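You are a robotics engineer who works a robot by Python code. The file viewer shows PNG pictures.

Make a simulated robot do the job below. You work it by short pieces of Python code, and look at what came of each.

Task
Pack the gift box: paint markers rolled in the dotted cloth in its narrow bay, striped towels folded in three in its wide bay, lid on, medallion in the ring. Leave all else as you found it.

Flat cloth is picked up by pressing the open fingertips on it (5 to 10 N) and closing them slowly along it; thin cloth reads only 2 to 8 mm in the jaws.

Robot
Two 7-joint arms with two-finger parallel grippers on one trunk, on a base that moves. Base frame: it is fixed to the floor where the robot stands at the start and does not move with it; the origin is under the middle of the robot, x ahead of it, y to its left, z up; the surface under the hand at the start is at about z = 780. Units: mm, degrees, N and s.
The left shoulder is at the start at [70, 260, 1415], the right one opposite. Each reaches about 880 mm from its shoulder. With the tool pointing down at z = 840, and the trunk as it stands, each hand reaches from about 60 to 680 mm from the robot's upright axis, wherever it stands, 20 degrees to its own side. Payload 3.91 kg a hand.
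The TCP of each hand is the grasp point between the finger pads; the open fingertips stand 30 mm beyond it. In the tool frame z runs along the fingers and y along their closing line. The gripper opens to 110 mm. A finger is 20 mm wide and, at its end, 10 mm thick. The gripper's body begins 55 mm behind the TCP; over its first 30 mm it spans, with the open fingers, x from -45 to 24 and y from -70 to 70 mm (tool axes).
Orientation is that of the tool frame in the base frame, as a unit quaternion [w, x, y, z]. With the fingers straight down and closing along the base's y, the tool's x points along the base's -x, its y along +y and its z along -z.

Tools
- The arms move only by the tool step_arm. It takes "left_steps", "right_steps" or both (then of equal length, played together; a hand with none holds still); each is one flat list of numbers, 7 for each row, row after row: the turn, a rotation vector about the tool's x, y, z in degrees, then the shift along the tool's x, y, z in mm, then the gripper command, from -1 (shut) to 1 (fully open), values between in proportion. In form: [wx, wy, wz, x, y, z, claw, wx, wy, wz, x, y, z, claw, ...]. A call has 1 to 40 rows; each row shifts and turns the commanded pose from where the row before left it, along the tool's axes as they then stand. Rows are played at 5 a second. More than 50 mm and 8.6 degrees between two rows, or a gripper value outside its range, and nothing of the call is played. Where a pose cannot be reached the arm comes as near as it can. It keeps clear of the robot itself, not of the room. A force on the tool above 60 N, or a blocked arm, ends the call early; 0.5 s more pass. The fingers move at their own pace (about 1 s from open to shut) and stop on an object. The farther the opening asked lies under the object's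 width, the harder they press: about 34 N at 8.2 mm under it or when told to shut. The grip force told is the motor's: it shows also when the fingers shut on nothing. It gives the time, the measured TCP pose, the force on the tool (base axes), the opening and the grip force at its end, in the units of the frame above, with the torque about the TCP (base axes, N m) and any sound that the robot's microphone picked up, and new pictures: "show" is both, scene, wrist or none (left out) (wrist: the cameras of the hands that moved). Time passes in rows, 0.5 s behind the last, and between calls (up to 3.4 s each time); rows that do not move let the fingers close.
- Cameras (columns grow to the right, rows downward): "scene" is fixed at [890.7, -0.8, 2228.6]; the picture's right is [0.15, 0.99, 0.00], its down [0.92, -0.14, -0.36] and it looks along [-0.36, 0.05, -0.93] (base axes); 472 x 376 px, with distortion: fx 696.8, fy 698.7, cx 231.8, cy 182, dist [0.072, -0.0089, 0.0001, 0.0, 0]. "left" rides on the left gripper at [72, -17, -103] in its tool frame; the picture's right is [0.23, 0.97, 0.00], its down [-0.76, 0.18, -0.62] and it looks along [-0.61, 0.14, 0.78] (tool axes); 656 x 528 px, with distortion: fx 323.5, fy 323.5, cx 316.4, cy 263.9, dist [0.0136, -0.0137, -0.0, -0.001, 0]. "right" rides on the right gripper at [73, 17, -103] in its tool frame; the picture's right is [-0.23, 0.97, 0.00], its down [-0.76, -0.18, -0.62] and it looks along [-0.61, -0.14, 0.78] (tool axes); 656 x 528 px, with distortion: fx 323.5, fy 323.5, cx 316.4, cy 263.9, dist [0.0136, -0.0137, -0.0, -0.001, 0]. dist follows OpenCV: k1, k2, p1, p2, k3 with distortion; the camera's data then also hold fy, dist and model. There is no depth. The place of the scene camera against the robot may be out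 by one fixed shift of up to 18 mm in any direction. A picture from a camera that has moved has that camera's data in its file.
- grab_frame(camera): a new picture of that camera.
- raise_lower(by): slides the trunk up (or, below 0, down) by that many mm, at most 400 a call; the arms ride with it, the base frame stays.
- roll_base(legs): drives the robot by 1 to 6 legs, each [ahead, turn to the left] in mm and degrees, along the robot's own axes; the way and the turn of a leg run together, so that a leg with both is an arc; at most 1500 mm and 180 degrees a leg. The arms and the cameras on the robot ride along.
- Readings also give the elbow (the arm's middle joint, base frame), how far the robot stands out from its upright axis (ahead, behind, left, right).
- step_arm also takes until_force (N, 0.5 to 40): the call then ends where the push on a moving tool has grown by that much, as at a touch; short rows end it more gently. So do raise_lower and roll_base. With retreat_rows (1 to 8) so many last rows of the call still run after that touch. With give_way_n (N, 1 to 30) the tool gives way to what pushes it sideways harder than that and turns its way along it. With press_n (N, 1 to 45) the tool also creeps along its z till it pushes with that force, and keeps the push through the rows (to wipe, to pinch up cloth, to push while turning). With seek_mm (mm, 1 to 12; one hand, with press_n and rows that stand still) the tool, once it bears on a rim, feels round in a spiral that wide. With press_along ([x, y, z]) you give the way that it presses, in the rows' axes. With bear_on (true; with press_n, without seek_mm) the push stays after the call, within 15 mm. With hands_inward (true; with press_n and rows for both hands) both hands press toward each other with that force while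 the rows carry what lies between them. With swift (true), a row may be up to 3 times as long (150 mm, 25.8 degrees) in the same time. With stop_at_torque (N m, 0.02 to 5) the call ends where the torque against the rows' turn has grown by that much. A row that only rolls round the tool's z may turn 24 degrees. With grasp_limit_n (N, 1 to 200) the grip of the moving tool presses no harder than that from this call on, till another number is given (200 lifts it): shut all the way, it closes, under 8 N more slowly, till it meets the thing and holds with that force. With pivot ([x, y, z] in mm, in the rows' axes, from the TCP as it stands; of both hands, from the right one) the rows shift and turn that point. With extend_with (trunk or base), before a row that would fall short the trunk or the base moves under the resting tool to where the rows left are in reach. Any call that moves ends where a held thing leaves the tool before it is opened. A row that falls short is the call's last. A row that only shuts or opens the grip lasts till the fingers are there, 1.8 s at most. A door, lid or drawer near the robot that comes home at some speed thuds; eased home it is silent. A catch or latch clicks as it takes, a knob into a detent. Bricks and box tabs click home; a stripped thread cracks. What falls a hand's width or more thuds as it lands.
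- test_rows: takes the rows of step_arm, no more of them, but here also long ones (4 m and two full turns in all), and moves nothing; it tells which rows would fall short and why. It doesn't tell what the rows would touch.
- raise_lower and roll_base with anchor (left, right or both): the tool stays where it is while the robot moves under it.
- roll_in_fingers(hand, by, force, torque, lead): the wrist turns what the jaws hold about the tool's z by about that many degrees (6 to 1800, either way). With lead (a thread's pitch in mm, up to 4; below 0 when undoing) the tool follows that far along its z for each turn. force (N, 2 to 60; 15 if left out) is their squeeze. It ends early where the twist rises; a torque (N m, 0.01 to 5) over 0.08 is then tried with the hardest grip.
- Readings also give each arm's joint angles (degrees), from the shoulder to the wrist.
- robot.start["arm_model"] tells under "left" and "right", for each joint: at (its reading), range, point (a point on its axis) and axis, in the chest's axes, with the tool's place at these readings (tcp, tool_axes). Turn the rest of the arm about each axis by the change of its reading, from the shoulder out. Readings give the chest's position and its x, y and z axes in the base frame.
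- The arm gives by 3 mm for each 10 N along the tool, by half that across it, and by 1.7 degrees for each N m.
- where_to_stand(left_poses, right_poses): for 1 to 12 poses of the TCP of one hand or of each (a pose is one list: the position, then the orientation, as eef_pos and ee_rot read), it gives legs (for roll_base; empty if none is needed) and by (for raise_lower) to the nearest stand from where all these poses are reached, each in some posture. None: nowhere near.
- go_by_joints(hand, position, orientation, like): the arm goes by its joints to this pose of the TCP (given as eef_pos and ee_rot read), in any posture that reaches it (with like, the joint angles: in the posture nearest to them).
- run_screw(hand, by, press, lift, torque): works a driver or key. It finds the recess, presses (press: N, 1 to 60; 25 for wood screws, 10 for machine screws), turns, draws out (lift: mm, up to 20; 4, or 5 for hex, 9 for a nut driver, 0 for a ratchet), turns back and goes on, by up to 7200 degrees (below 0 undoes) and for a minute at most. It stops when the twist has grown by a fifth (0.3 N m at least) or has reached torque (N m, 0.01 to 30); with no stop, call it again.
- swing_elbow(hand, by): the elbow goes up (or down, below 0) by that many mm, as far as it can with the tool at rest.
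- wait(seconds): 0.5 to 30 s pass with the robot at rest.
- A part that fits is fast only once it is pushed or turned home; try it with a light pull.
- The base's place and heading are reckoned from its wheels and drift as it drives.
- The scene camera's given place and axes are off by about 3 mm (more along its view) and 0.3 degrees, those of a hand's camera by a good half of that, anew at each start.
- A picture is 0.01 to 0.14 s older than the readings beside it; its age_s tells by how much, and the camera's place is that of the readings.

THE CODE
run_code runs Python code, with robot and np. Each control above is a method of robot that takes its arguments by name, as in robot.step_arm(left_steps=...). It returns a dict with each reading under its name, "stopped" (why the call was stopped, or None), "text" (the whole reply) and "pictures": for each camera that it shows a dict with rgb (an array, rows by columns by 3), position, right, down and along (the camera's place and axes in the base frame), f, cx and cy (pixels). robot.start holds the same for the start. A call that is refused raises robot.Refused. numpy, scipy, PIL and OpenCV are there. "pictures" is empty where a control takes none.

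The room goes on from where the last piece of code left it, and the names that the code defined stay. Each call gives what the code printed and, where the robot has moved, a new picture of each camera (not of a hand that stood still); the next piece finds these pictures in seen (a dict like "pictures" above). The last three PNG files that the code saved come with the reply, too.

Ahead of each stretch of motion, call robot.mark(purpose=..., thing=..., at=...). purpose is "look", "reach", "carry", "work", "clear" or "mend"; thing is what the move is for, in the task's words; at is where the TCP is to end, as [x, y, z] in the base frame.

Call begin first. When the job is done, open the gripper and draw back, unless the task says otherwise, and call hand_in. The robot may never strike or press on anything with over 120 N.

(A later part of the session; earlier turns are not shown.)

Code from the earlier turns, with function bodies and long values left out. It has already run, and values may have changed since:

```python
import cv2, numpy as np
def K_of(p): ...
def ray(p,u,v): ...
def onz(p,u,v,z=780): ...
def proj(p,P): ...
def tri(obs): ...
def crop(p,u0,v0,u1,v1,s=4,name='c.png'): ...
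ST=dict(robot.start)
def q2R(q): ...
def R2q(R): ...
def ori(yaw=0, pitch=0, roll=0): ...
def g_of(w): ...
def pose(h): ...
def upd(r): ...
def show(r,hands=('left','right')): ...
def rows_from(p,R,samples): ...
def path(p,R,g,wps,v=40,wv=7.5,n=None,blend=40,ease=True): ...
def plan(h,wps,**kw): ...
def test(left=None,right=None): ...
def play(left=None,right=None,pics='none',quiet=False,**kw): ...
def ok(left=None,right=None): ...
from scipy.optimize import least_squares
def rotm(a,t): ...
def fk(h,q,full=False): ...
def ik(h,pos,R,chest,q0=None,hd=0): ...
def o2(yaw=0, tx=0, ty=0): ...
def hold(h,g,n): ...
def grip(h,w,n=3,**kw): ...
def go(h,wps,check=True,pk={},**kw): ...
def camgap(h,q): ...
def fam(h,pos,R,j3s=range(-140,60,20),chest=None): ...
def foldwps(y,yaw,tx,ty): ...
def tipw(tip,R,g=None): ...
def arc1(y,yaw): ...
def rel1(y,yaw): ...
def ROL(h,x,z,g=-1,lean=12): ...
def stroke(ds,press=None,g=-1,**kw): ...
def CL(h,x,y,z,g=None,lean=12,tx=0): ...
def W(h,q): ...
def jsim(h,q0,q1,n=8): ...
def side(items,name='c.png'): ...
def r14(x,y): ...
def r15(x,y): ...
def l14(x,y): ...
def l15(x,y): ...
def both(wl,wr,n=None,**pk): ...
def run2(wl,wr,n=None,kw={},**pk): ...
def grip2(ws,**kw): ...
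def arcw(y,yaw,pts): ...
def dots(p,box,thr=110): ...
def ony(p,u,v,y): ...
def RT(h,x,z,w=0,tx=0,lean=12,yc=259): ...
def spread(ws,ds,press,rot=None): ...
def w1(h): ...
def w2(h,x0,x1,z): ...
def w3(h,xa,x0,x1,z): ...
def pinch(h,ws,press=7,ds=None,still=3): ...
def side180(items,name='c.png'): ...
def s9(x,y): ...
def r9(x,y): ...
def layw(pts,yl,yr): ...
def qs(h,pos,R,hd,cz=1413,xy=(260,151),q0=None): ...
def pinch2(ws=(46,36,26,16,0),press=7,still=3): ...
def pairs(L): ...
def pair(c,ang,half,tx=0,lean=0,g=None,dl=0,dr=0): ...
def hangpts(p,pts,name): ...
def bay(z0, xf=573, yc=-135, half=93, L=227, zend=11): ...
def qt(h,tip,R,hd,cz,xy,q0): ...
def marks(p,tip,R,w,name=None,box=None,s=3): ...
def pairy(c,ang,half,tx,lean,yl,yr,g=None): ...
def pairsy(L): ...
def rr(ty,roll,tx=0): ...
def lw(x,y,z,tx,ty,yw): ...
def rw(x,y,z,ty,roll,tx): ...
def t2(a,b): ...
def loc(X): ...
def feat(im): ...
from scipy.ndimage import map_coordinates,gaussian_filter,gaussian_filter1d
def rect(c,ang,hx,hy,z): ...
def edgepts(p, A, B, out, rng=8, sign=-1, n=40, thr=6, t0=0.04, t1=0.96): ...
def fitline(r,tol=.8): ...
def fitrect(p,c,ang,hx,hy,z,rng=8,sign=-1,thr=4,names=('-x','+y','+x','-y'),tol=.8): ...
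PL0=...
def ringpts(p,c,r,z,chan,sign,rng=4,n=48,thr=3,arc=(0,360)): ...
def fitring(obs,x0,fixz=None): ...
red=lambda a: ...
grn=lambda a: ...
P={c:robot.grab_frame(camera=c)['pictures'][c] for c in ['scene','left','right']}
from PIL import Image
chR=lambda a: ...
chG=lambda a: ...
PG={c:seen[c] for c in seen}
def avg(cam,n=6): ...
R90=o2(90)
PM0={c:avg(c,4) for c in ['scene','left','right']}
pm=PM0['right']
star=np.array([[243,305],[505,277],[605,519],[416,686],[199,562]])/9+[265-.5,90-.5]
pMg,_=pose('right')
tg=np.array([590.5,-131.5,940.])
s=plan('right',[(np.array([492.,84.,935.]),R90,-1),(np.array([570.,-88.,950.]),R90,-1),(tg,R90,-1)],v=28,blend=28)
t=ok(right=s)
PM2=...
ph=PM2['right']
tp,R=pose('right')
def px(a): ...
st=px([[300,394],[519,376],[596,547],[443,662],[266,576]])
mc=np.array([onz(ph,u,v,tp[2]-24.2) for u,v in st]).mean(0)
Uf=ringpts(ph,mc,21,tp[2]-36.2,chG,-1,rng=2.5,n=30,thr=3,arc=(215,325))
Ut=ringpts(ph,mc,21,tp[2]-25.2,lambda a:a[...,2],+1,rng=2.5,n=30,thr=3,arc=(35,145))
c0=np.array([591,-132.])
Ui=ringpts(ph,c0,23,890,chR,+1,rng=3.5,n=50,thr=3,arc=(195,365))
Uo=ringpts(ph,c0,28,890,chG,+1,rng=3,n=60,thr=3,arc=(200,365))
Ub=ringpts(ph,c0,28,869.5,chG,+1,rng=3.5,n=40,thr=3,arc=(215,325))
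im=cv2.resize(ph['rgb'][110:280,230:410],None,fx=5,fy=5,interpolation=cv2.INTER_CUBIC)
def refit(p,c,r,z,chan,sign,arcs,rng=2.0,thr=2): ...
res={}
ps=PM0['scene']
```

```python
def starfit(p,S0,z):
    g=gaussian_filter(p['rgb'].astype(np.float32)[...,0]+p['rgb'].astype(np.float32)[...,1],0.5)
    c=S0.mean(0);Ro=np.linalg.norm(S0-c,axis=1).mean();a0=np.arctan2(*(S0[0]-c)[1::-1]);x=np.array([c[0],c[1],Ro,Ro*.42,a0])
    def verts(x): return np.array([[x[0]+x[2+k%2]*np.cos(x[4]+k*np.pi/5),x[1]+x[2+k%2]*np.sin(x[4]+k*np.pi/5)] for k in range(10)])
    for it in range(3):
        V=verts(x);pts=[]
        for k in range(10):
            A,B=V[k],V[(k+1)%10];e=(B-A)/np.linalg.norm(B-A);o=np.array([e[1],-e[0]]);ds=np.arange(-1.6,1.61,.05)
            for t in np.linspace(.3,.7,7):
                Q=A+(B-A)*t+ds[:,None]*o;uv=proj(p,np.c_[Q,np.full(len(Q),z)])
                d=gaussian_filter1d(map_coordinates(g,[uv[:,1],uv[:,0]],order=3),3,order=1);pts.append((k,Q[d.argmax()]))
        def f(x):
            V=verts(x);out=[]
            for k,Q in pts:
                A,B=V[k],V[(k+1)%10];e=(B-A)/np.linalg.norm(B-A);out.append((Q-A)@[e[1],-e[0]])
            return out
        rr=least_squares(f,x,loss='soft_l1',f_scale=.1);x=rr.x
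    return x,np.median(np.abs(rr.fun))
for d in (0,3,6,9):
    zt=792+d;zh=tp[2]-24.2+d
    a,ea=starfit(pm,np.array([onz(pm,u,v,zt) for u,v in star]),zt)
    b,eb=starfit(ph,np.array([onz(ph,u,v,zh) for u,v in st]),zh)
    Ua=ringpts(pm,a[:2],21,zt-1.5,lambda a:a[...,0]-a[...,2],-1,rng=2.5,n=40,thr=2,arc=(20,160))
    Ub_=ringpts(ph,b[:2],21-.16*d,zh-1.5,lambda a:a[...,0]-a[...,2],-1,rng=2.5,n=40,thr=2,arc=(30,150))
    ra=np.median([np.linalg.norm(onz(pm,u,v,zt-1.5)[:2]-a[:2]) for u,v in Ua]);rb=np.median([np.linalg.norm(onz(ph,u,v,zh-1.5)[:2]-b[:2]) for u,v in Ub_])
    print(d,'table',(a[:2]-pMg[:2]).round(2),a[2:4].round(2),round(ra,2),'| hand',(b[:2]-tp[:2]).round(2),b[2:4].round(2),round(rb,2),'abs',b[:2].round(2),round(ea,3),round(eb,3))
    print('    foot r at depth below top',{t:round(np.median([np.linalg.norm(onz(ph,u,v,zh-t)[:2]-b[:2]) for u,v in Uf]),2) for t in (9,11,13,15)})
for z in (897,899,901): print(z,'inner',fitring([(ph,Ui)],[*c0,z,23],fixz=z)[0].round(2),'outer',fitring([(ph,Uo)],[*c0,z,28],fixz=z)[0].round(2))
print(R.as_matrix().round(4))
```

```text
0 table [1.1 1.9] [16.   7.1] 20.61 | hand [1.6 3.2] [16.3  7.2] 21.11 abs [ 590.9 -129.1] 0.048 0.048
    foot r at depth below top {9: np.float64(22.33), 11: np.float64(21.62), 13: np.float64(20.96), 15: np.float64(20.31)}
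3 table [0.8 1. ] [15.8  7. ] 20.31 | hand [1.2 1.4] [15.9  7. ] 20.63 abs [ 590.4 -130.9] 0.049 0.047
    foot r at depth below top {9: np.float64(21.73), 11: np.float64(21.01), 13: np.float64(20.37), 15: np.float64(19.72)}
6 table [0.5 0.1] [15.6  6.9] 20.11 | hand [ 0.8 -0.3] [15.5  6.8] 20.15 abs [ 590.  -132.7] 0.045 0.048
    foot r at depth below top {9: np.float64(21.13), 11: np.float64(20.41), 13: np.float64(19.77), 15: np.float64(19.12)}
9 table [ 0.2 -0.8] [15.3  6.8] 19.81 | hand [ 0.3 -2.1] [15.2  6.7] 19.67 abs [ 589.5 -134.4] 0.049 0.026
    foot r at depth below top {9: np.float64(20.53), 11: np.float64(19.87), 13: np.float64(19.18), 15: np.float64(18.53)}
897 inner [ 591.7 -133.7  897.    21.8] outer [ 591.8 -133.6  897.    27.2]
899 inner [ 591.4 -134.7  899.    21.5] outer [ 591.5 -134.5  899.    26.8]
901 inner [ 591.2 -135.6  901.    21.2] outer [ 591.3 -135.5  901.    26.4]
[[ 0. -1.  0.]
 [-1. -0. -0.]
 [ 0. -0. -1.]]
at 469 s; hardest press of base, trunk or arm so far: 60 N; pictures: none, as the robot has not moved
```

```python
tp,R=pose('right')
tg=tp+[1.4,-2.2,-6.3]
robot.mark(purpose='carry',thing='medallion (into the ring)',at=[591,-134,925])
s=[(tp+(tg-tp)*f,R,-1) for f in (.45,.85,1.)]
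r=play(right=s)
ph3=avg('right',4);tp3,R3=pose('right')
def offs(p,tp3):
    zh=tp3[2]-24.2+5.5
    b,eb=starfit(p,np.array([onz(p,u,v,zh) for u,v in st]),zh)
    Uo=ringpts(p,[591.4,-134.6],26.7,899,chG,+1,rng=2.5,n=60,thr=3,arc=(205,340))
    Ui=ringpts(p,[591.4,-134.6],21.5,899,chR,+1,rng=2,n=50,thr=3,arc=(215,325))
    xo,eo=fitring([(p,Uo)],[591.4,-134.6,899,26.7],fixz=899)
    def fr(U,r):
        Q=np.array([onz(p,u,v,899)[:2] for u,v in U]);return least_squares(lambda c:np.linalg.norm(Q-c,axis=1)-r,[591.4,-134.6],loss='soft_l1',f_scale=.2).x
    print('medallion',b[:2].round(2),'ring',xo.round(2),round(eo,2),fr(Uo,26.75).round(2),fr(Ui,21.5).round(2))
    return fr(Uo,26.75)-b[:2]
print(offs(ph3,tp3));crop(ph3,230,120,410,280,5,'hov.png')
```

```text
t 469.7 stopped: None
right [590.5, -133.9, 934.3] z [0.01, -0.0, -1.0] y [-1.0, -0.0, -0.006] F [0.3, 0.1, -1.2] T [-0.04, 0.04, 0.0] w 39.3 gf 33.8 J [99.1, 11.4, -113.3, 110.3, -66.8, 0.8, 52.2]
medallion [ 591.4 -133.7] ring [ 591.6 -134.2  899.    26.9] 0.05 [ 591.6 -134.4] [ 591.6 -134.5]
[ 0.2 -0.7]
at 470 s; hardest press of base, trunk or arm so far: 60 N; pictures: scene, right, hov.png
```

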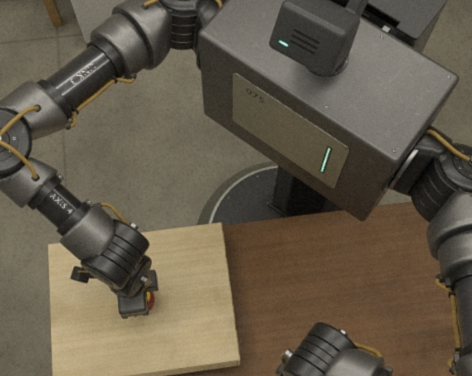

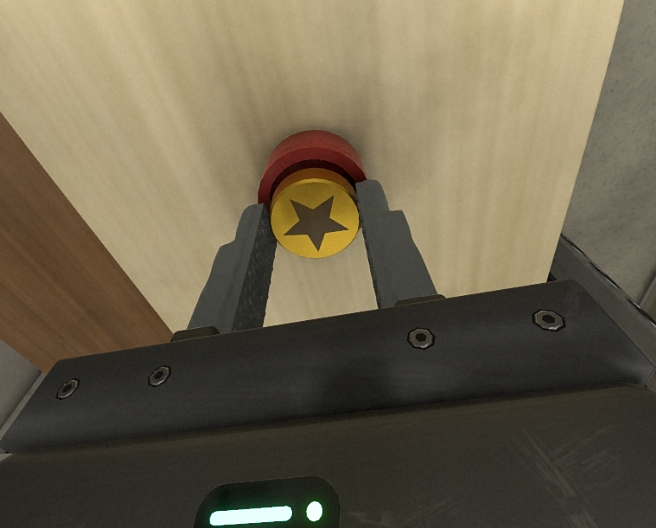

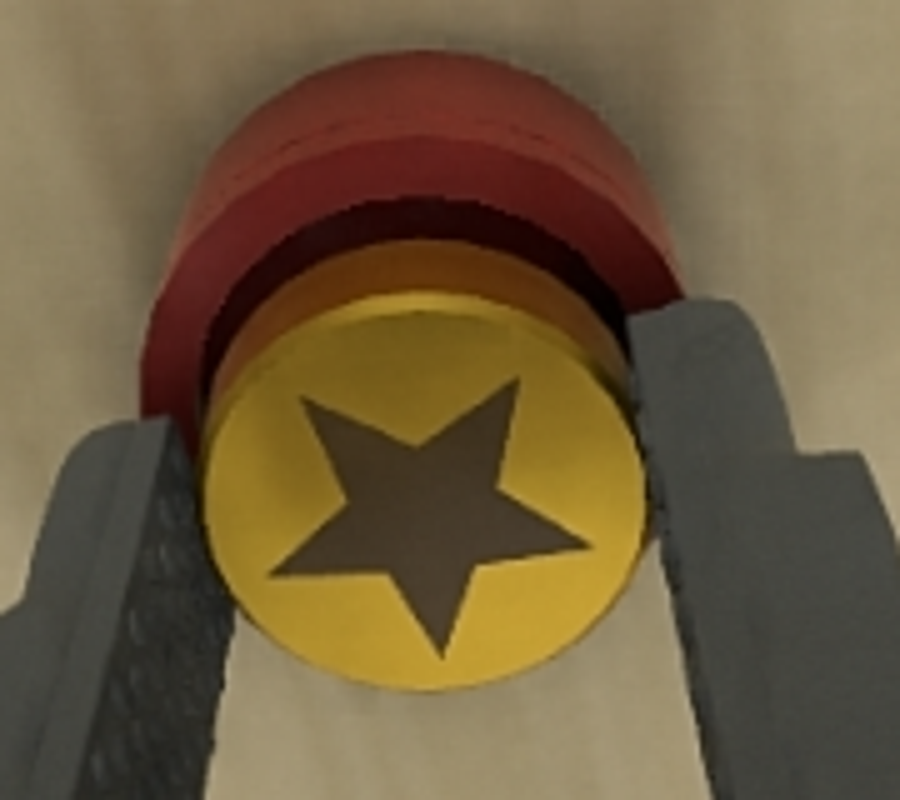

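```python
tp,R=pose('right')
s=[(tp+[.15,-.35,-1.5],R,-1)]+[(tp+[.2,-.5,-z],R,-1) for z in np.arange(3,15.1,1.5)]
r=play(right=s,until_force=5)
ph4=avg('right',4);tp4,_=pose('right')
print(offs(ph4,tp4));crop(ph4,230,120,410,280,5,'hov.png')
```

```text
t 471.0 stopped: stopped in row 4 (right hand): the force on the tool changed by as much as was asked; the commanded pose now lies on the row's line, as far along as the tool got
right [590.9, -134.0, 932.5] z [0.0, -0.0, -1.0] y [-1.0, -0.003, -0.004] F [-0.2, 0.4, 0.4] T [-0.04, 0.01, 0.01] w 39.3 gf 34.2 J [98.9, 11.3, -113.4, 110.0, -66.7, 0.7, 51.9]
medallion [ 591.8 -134. ] ring [ 591.6 -134.2  899.    26.9] 0.03 [ 591.6 -134.4] [ 591.5 -134.5]
[-0.2 -0.5]
at 471 s; hardest press of base, trunk or arm so far: 60 N; pictures: scene, hov.png
```

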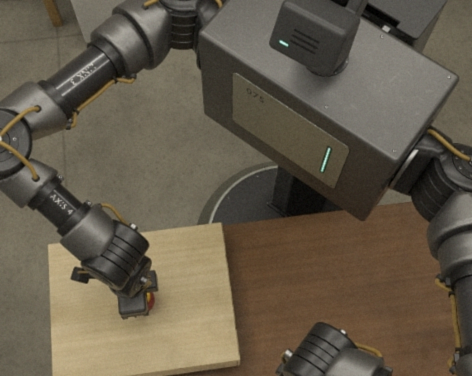

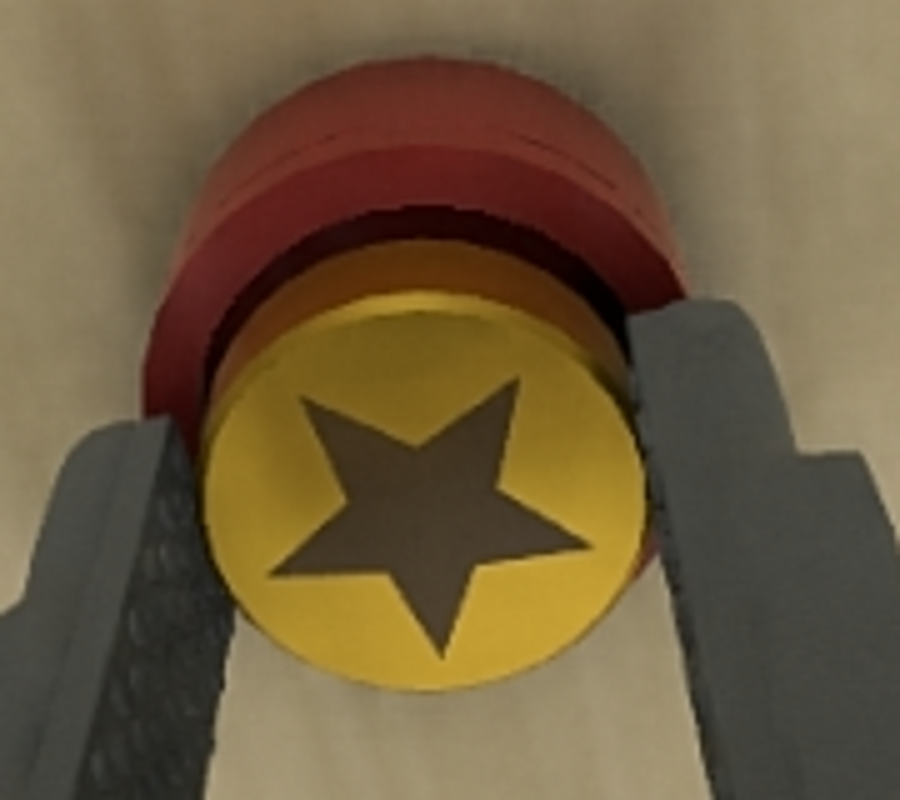

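```python
Uf4=ringpts(ph4,[591.8,-134],20.1,901.8,chG,-1,rng=2.0,n=30,thr=3,arc=(205,335))
def fr(p,U,r,z):
    Q=np.array([onz(p,u,v,z)[:2] for u,v in U]);return least_squares(lambda c:np.linalg.norm(Q-c,axis=1)-r,[591.4,-134.6],loss='soft_l1',f_scale=.2).x
for z in (899,900,901,902):
    print(z,'foot centre r20',fr(ph4,Uf4,20.,z).round(2),'free',fitring([(ph4,Uf4)],[591.4,-134,z,20],fixz=z)[0].round(2))
print(r['text'][:900])
```

```text
899 foot centre r20 [ 592.2 -133.2] free [ 592.2 -132.2  899.    20.8]
900 foot centre r20 [ 592.1 -133.6] free [ 592.1 -132.8  900.    20.7]
901 foot centre r20 [ 591.9 -133.9] free [ 592.  -133.3  901.    20.5]
902 foot centre r20 [ 591.8 -134.3] free [ 591.8 -133.9  902.    20.4]
clock: 471.0
left_eef_pos: [800.6, 130.2, 1003.6]
left_ee_rot: [0.001, 0.925, 0.381, 0.0]
left_wrist_force: [-0.1, 0.1, 0.0]
left_torque: [-0.01, -0.03, 0.01]
left_width: 107.4
left_grip_force: 0.0
left_joint angles: [110.9, 36.7, -115.1, 130.8, -70.1, 4.7, 91.1]
left_elbow: [927.0, 313.0, 1347.0]
right_eef_pos: [590.9, -134.0, 932.5]
right_ee_rot: [-0.001, 0.708, -0.706, 0.002]
right_wrist_force: [-0.2, 0.4, 0.4]
right_torque: [-0.04, 0.01, 0.01]
right_width: 39.3
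right_grip_force: 34.2
right_joint angles: [98.9, 11.3, -113.4, 110.0, -66.7, 0.7, 51.9]
right_elbow: [432.0, -280.9, 1291.0]
right joints allow a turn about the tool's z of: [120.0, -230.0]
trunk travel left (down, up): [-755.0, 185.0]
robot x, y, heading: [334.4, 249.4, -45.2]
stands out: [510.0, 280.0, 540.0, 380.0]
chest position: [335.2, 250.0, 1245.0]
chest axes: [[0.7062, -0.708, 0.0], [0.708, 0.7062, 0.0], [0.0, 0.0, 1
at 471 s; hardest press of base, trunk or arm so far: 60 N; pictures: none, as the robot has not moved
```

```python
tp,R=pose('right')
s=[(tp+[-.4,-.9,.6],R,-1),(tp+[-.6,-1.4,.6],R,-1)]+[(tp+[-.6,-1.4,-z],R,-1) for z in np.arange(.6,11,1.4)]
r=play(right=s,until_force=5)
ph5=avg('right',4);tp5,_=pose('right')
print(offs(ph5,tp5));crop(ph5,230,120,410,280,5,'hov.png')
```

```text
t 473.4 stopped: stopped in row 9 (right hand): the force on the tool changed by as much as was asked; the commanded pose now lies on the row's line, as far along as the tool got
right [590.7, -135.4, 927.7] z [0.01, -0.0, -1.0] y [-1.0, -0.0, -0.006] F [-0.2, 0.3, 0.5] T [-0.05, 0.02, 0.0] w 39.3 gf 33.6 J [98.3, 11.4, -113.6, 109.6, -66.6, 0.2, 51.5]
medallion [ 591.5 -135.5] ring [ 591.5 -134.3  899.    27. ] 0.04 [ 591.5 -134.5] [ 591.4 -134.8]
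[-0.  1.]
at 473 s; hardest press of base, trunk or arm so far: 60 N; pictures: scene, right, hov.png
```

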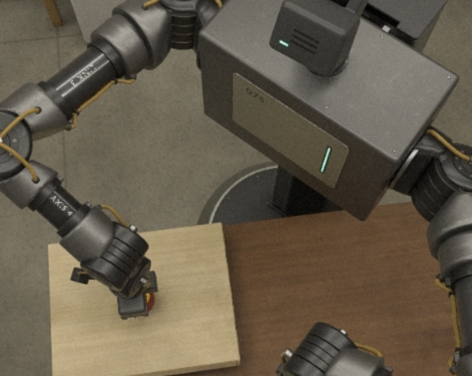

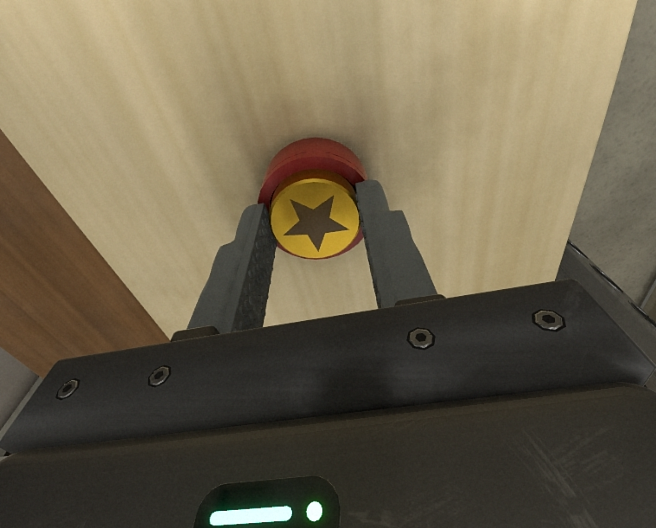

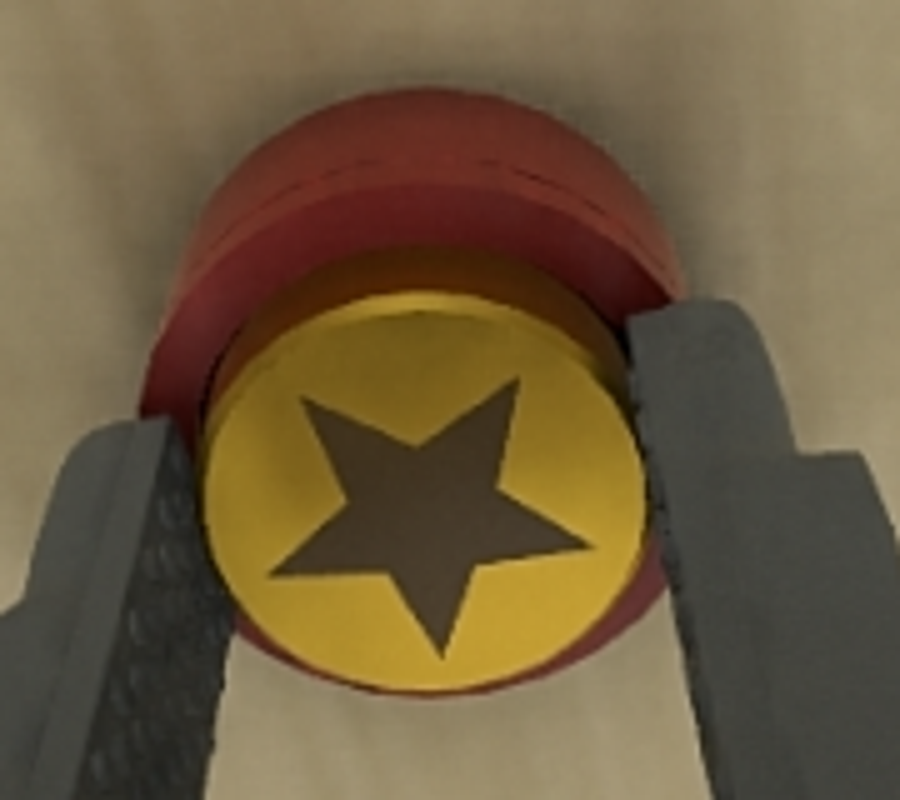

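```python
tp,R=pose('right')
end=np.array([550.,-215.,1030.])
robot.mark(purpose='clear',thing='medallion',at=end.tolist())
s=[(tp,R,g_of(60))]*2+path(tp,R,g_of(60),[(tp+[0,0,50],R,g_of(75)),(end,R,1.0)],v=26,blend=25)
t=ok(right=s);print(t)
if 'every row' in t:
    r=play(right=s)
    PF={c:avg(c,4) for c in ['scene','left','right']}
    uv=proj(PF['right'],[[591.5,-134.5,900]])[0].astype(int);print(uv)
    crop(PF['right'],uv[0]-50,uv[1]-55,uv[0]+50,uv[1]+45,8,'fin_r.png')
    crop(PF['scene'],20,190,280,376,4,'fin_s.png')
```

```text
every row is in reach
t 476.3 stopped: None
right [549.8, -215.6, 1029.8] z [0.01, 0.0, -1.0] y [-1.0, 0.003, -0.007] F [0.2, 0.7, 0.1] T [-0.11, 0.02, -0.01] w 107.4 gf 0.1 J [110.7, 25.3, -111.0, 113.6, -71.3, 12.2, 41.9]
[291 242]
at 476 s; hardest press of base, trunk or arm so far: 60 N; pictures: scene, right, fin_r.png, fin_s.png
```

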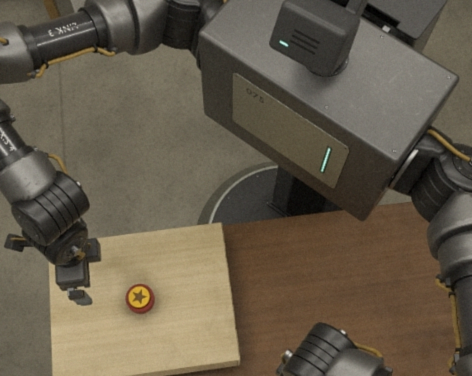

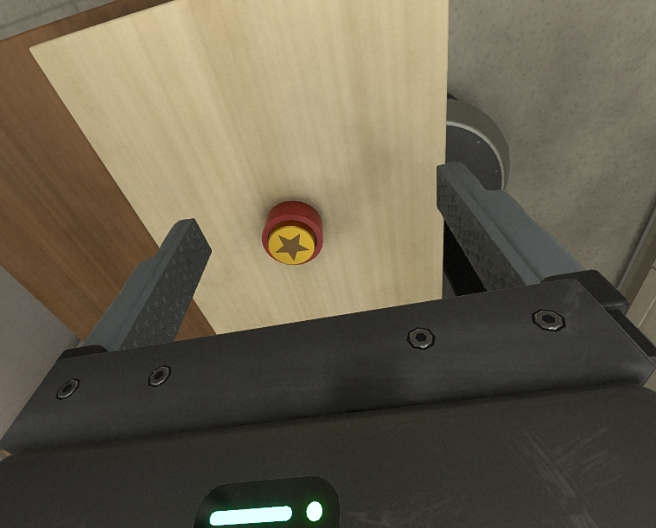

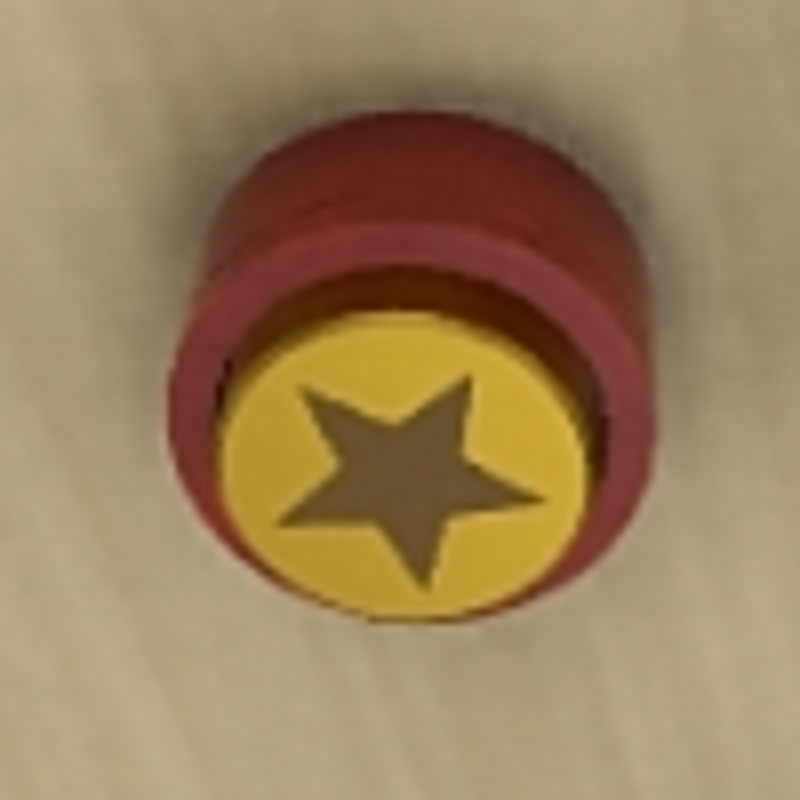

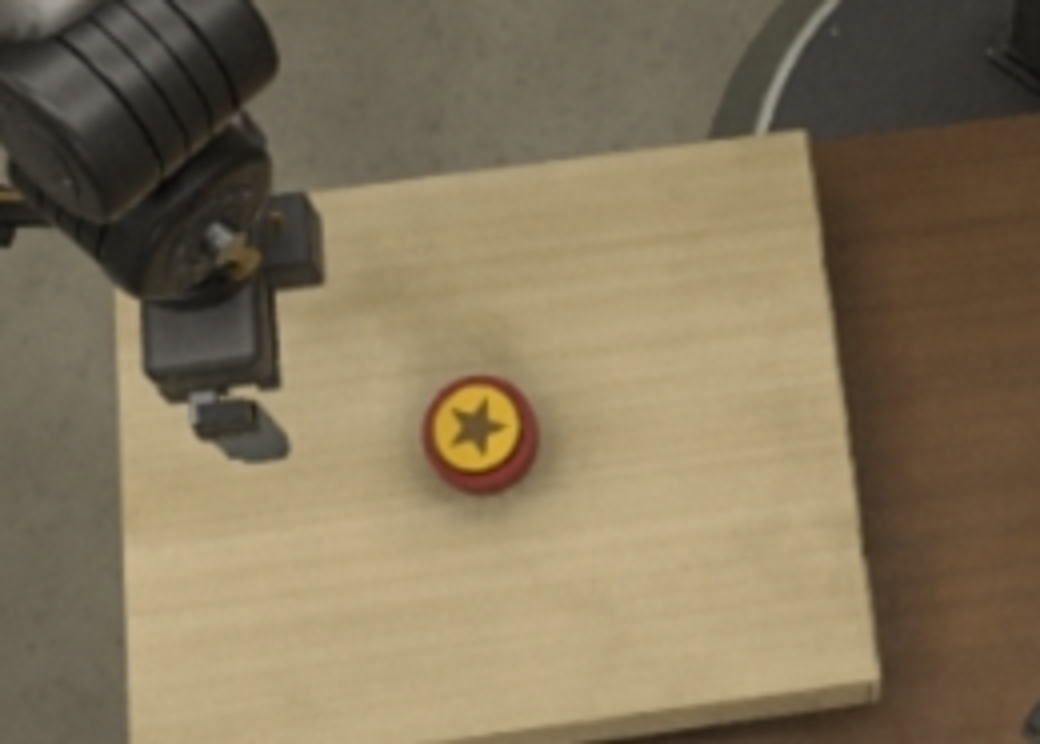

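```python
fitrect(PF['scene'],(585.5,-135),-.9,137.5,175.5,869.5,rng=6)
p=PF['right'];s5=np.array([[297,383],[473,373],[549,498],[426,594],[273,526]])/8+[uv[0]-50-.45,uv[1]-55-.45]
b,e=starfit(p,np.array([onz(p,u,v,909) for u,v in s5]),909);print('star',b.round(2),round(e,3))
x,e,U=refit(p,(591.5,-134.5),26.7,899,chG,+1,[(-30,40),(140,200)],rng=1.5);print('ring',x.round(2),e)
print(ST['left_width'],ST['right_width'],ST['left_eef_pos'],ST['right_eef_pos'])
```

```text
-x from [ 447.1 -203.2] to [450.8  28.6] n 28 turn -0.92
   +y from [461.8  42.4] to [714.7  38.9] n 40 turn -0.79
   +x from [726.   24.3] to [ 723.9 -116.5] n 18 turn -0.86
   -y from [ 696.2 -313.2] to [ 488.7 -310. ] n 33 turn -0.88
star [ 591.  -136.4   16.2    6.7   -1.1] 0.053
ring [ 591.  -135.4  899.    26.9] 0.1145198350682346
107.4 107.4 [800.9, 130.1, 1003.5] [549.8, -215.6, 1029.8]
at 476 s; hardest press of base, trunk or arm so far: 60 N; pictures: none, as the robot has not moved
```

Request:
hand_in()

```text
Handed in.
```

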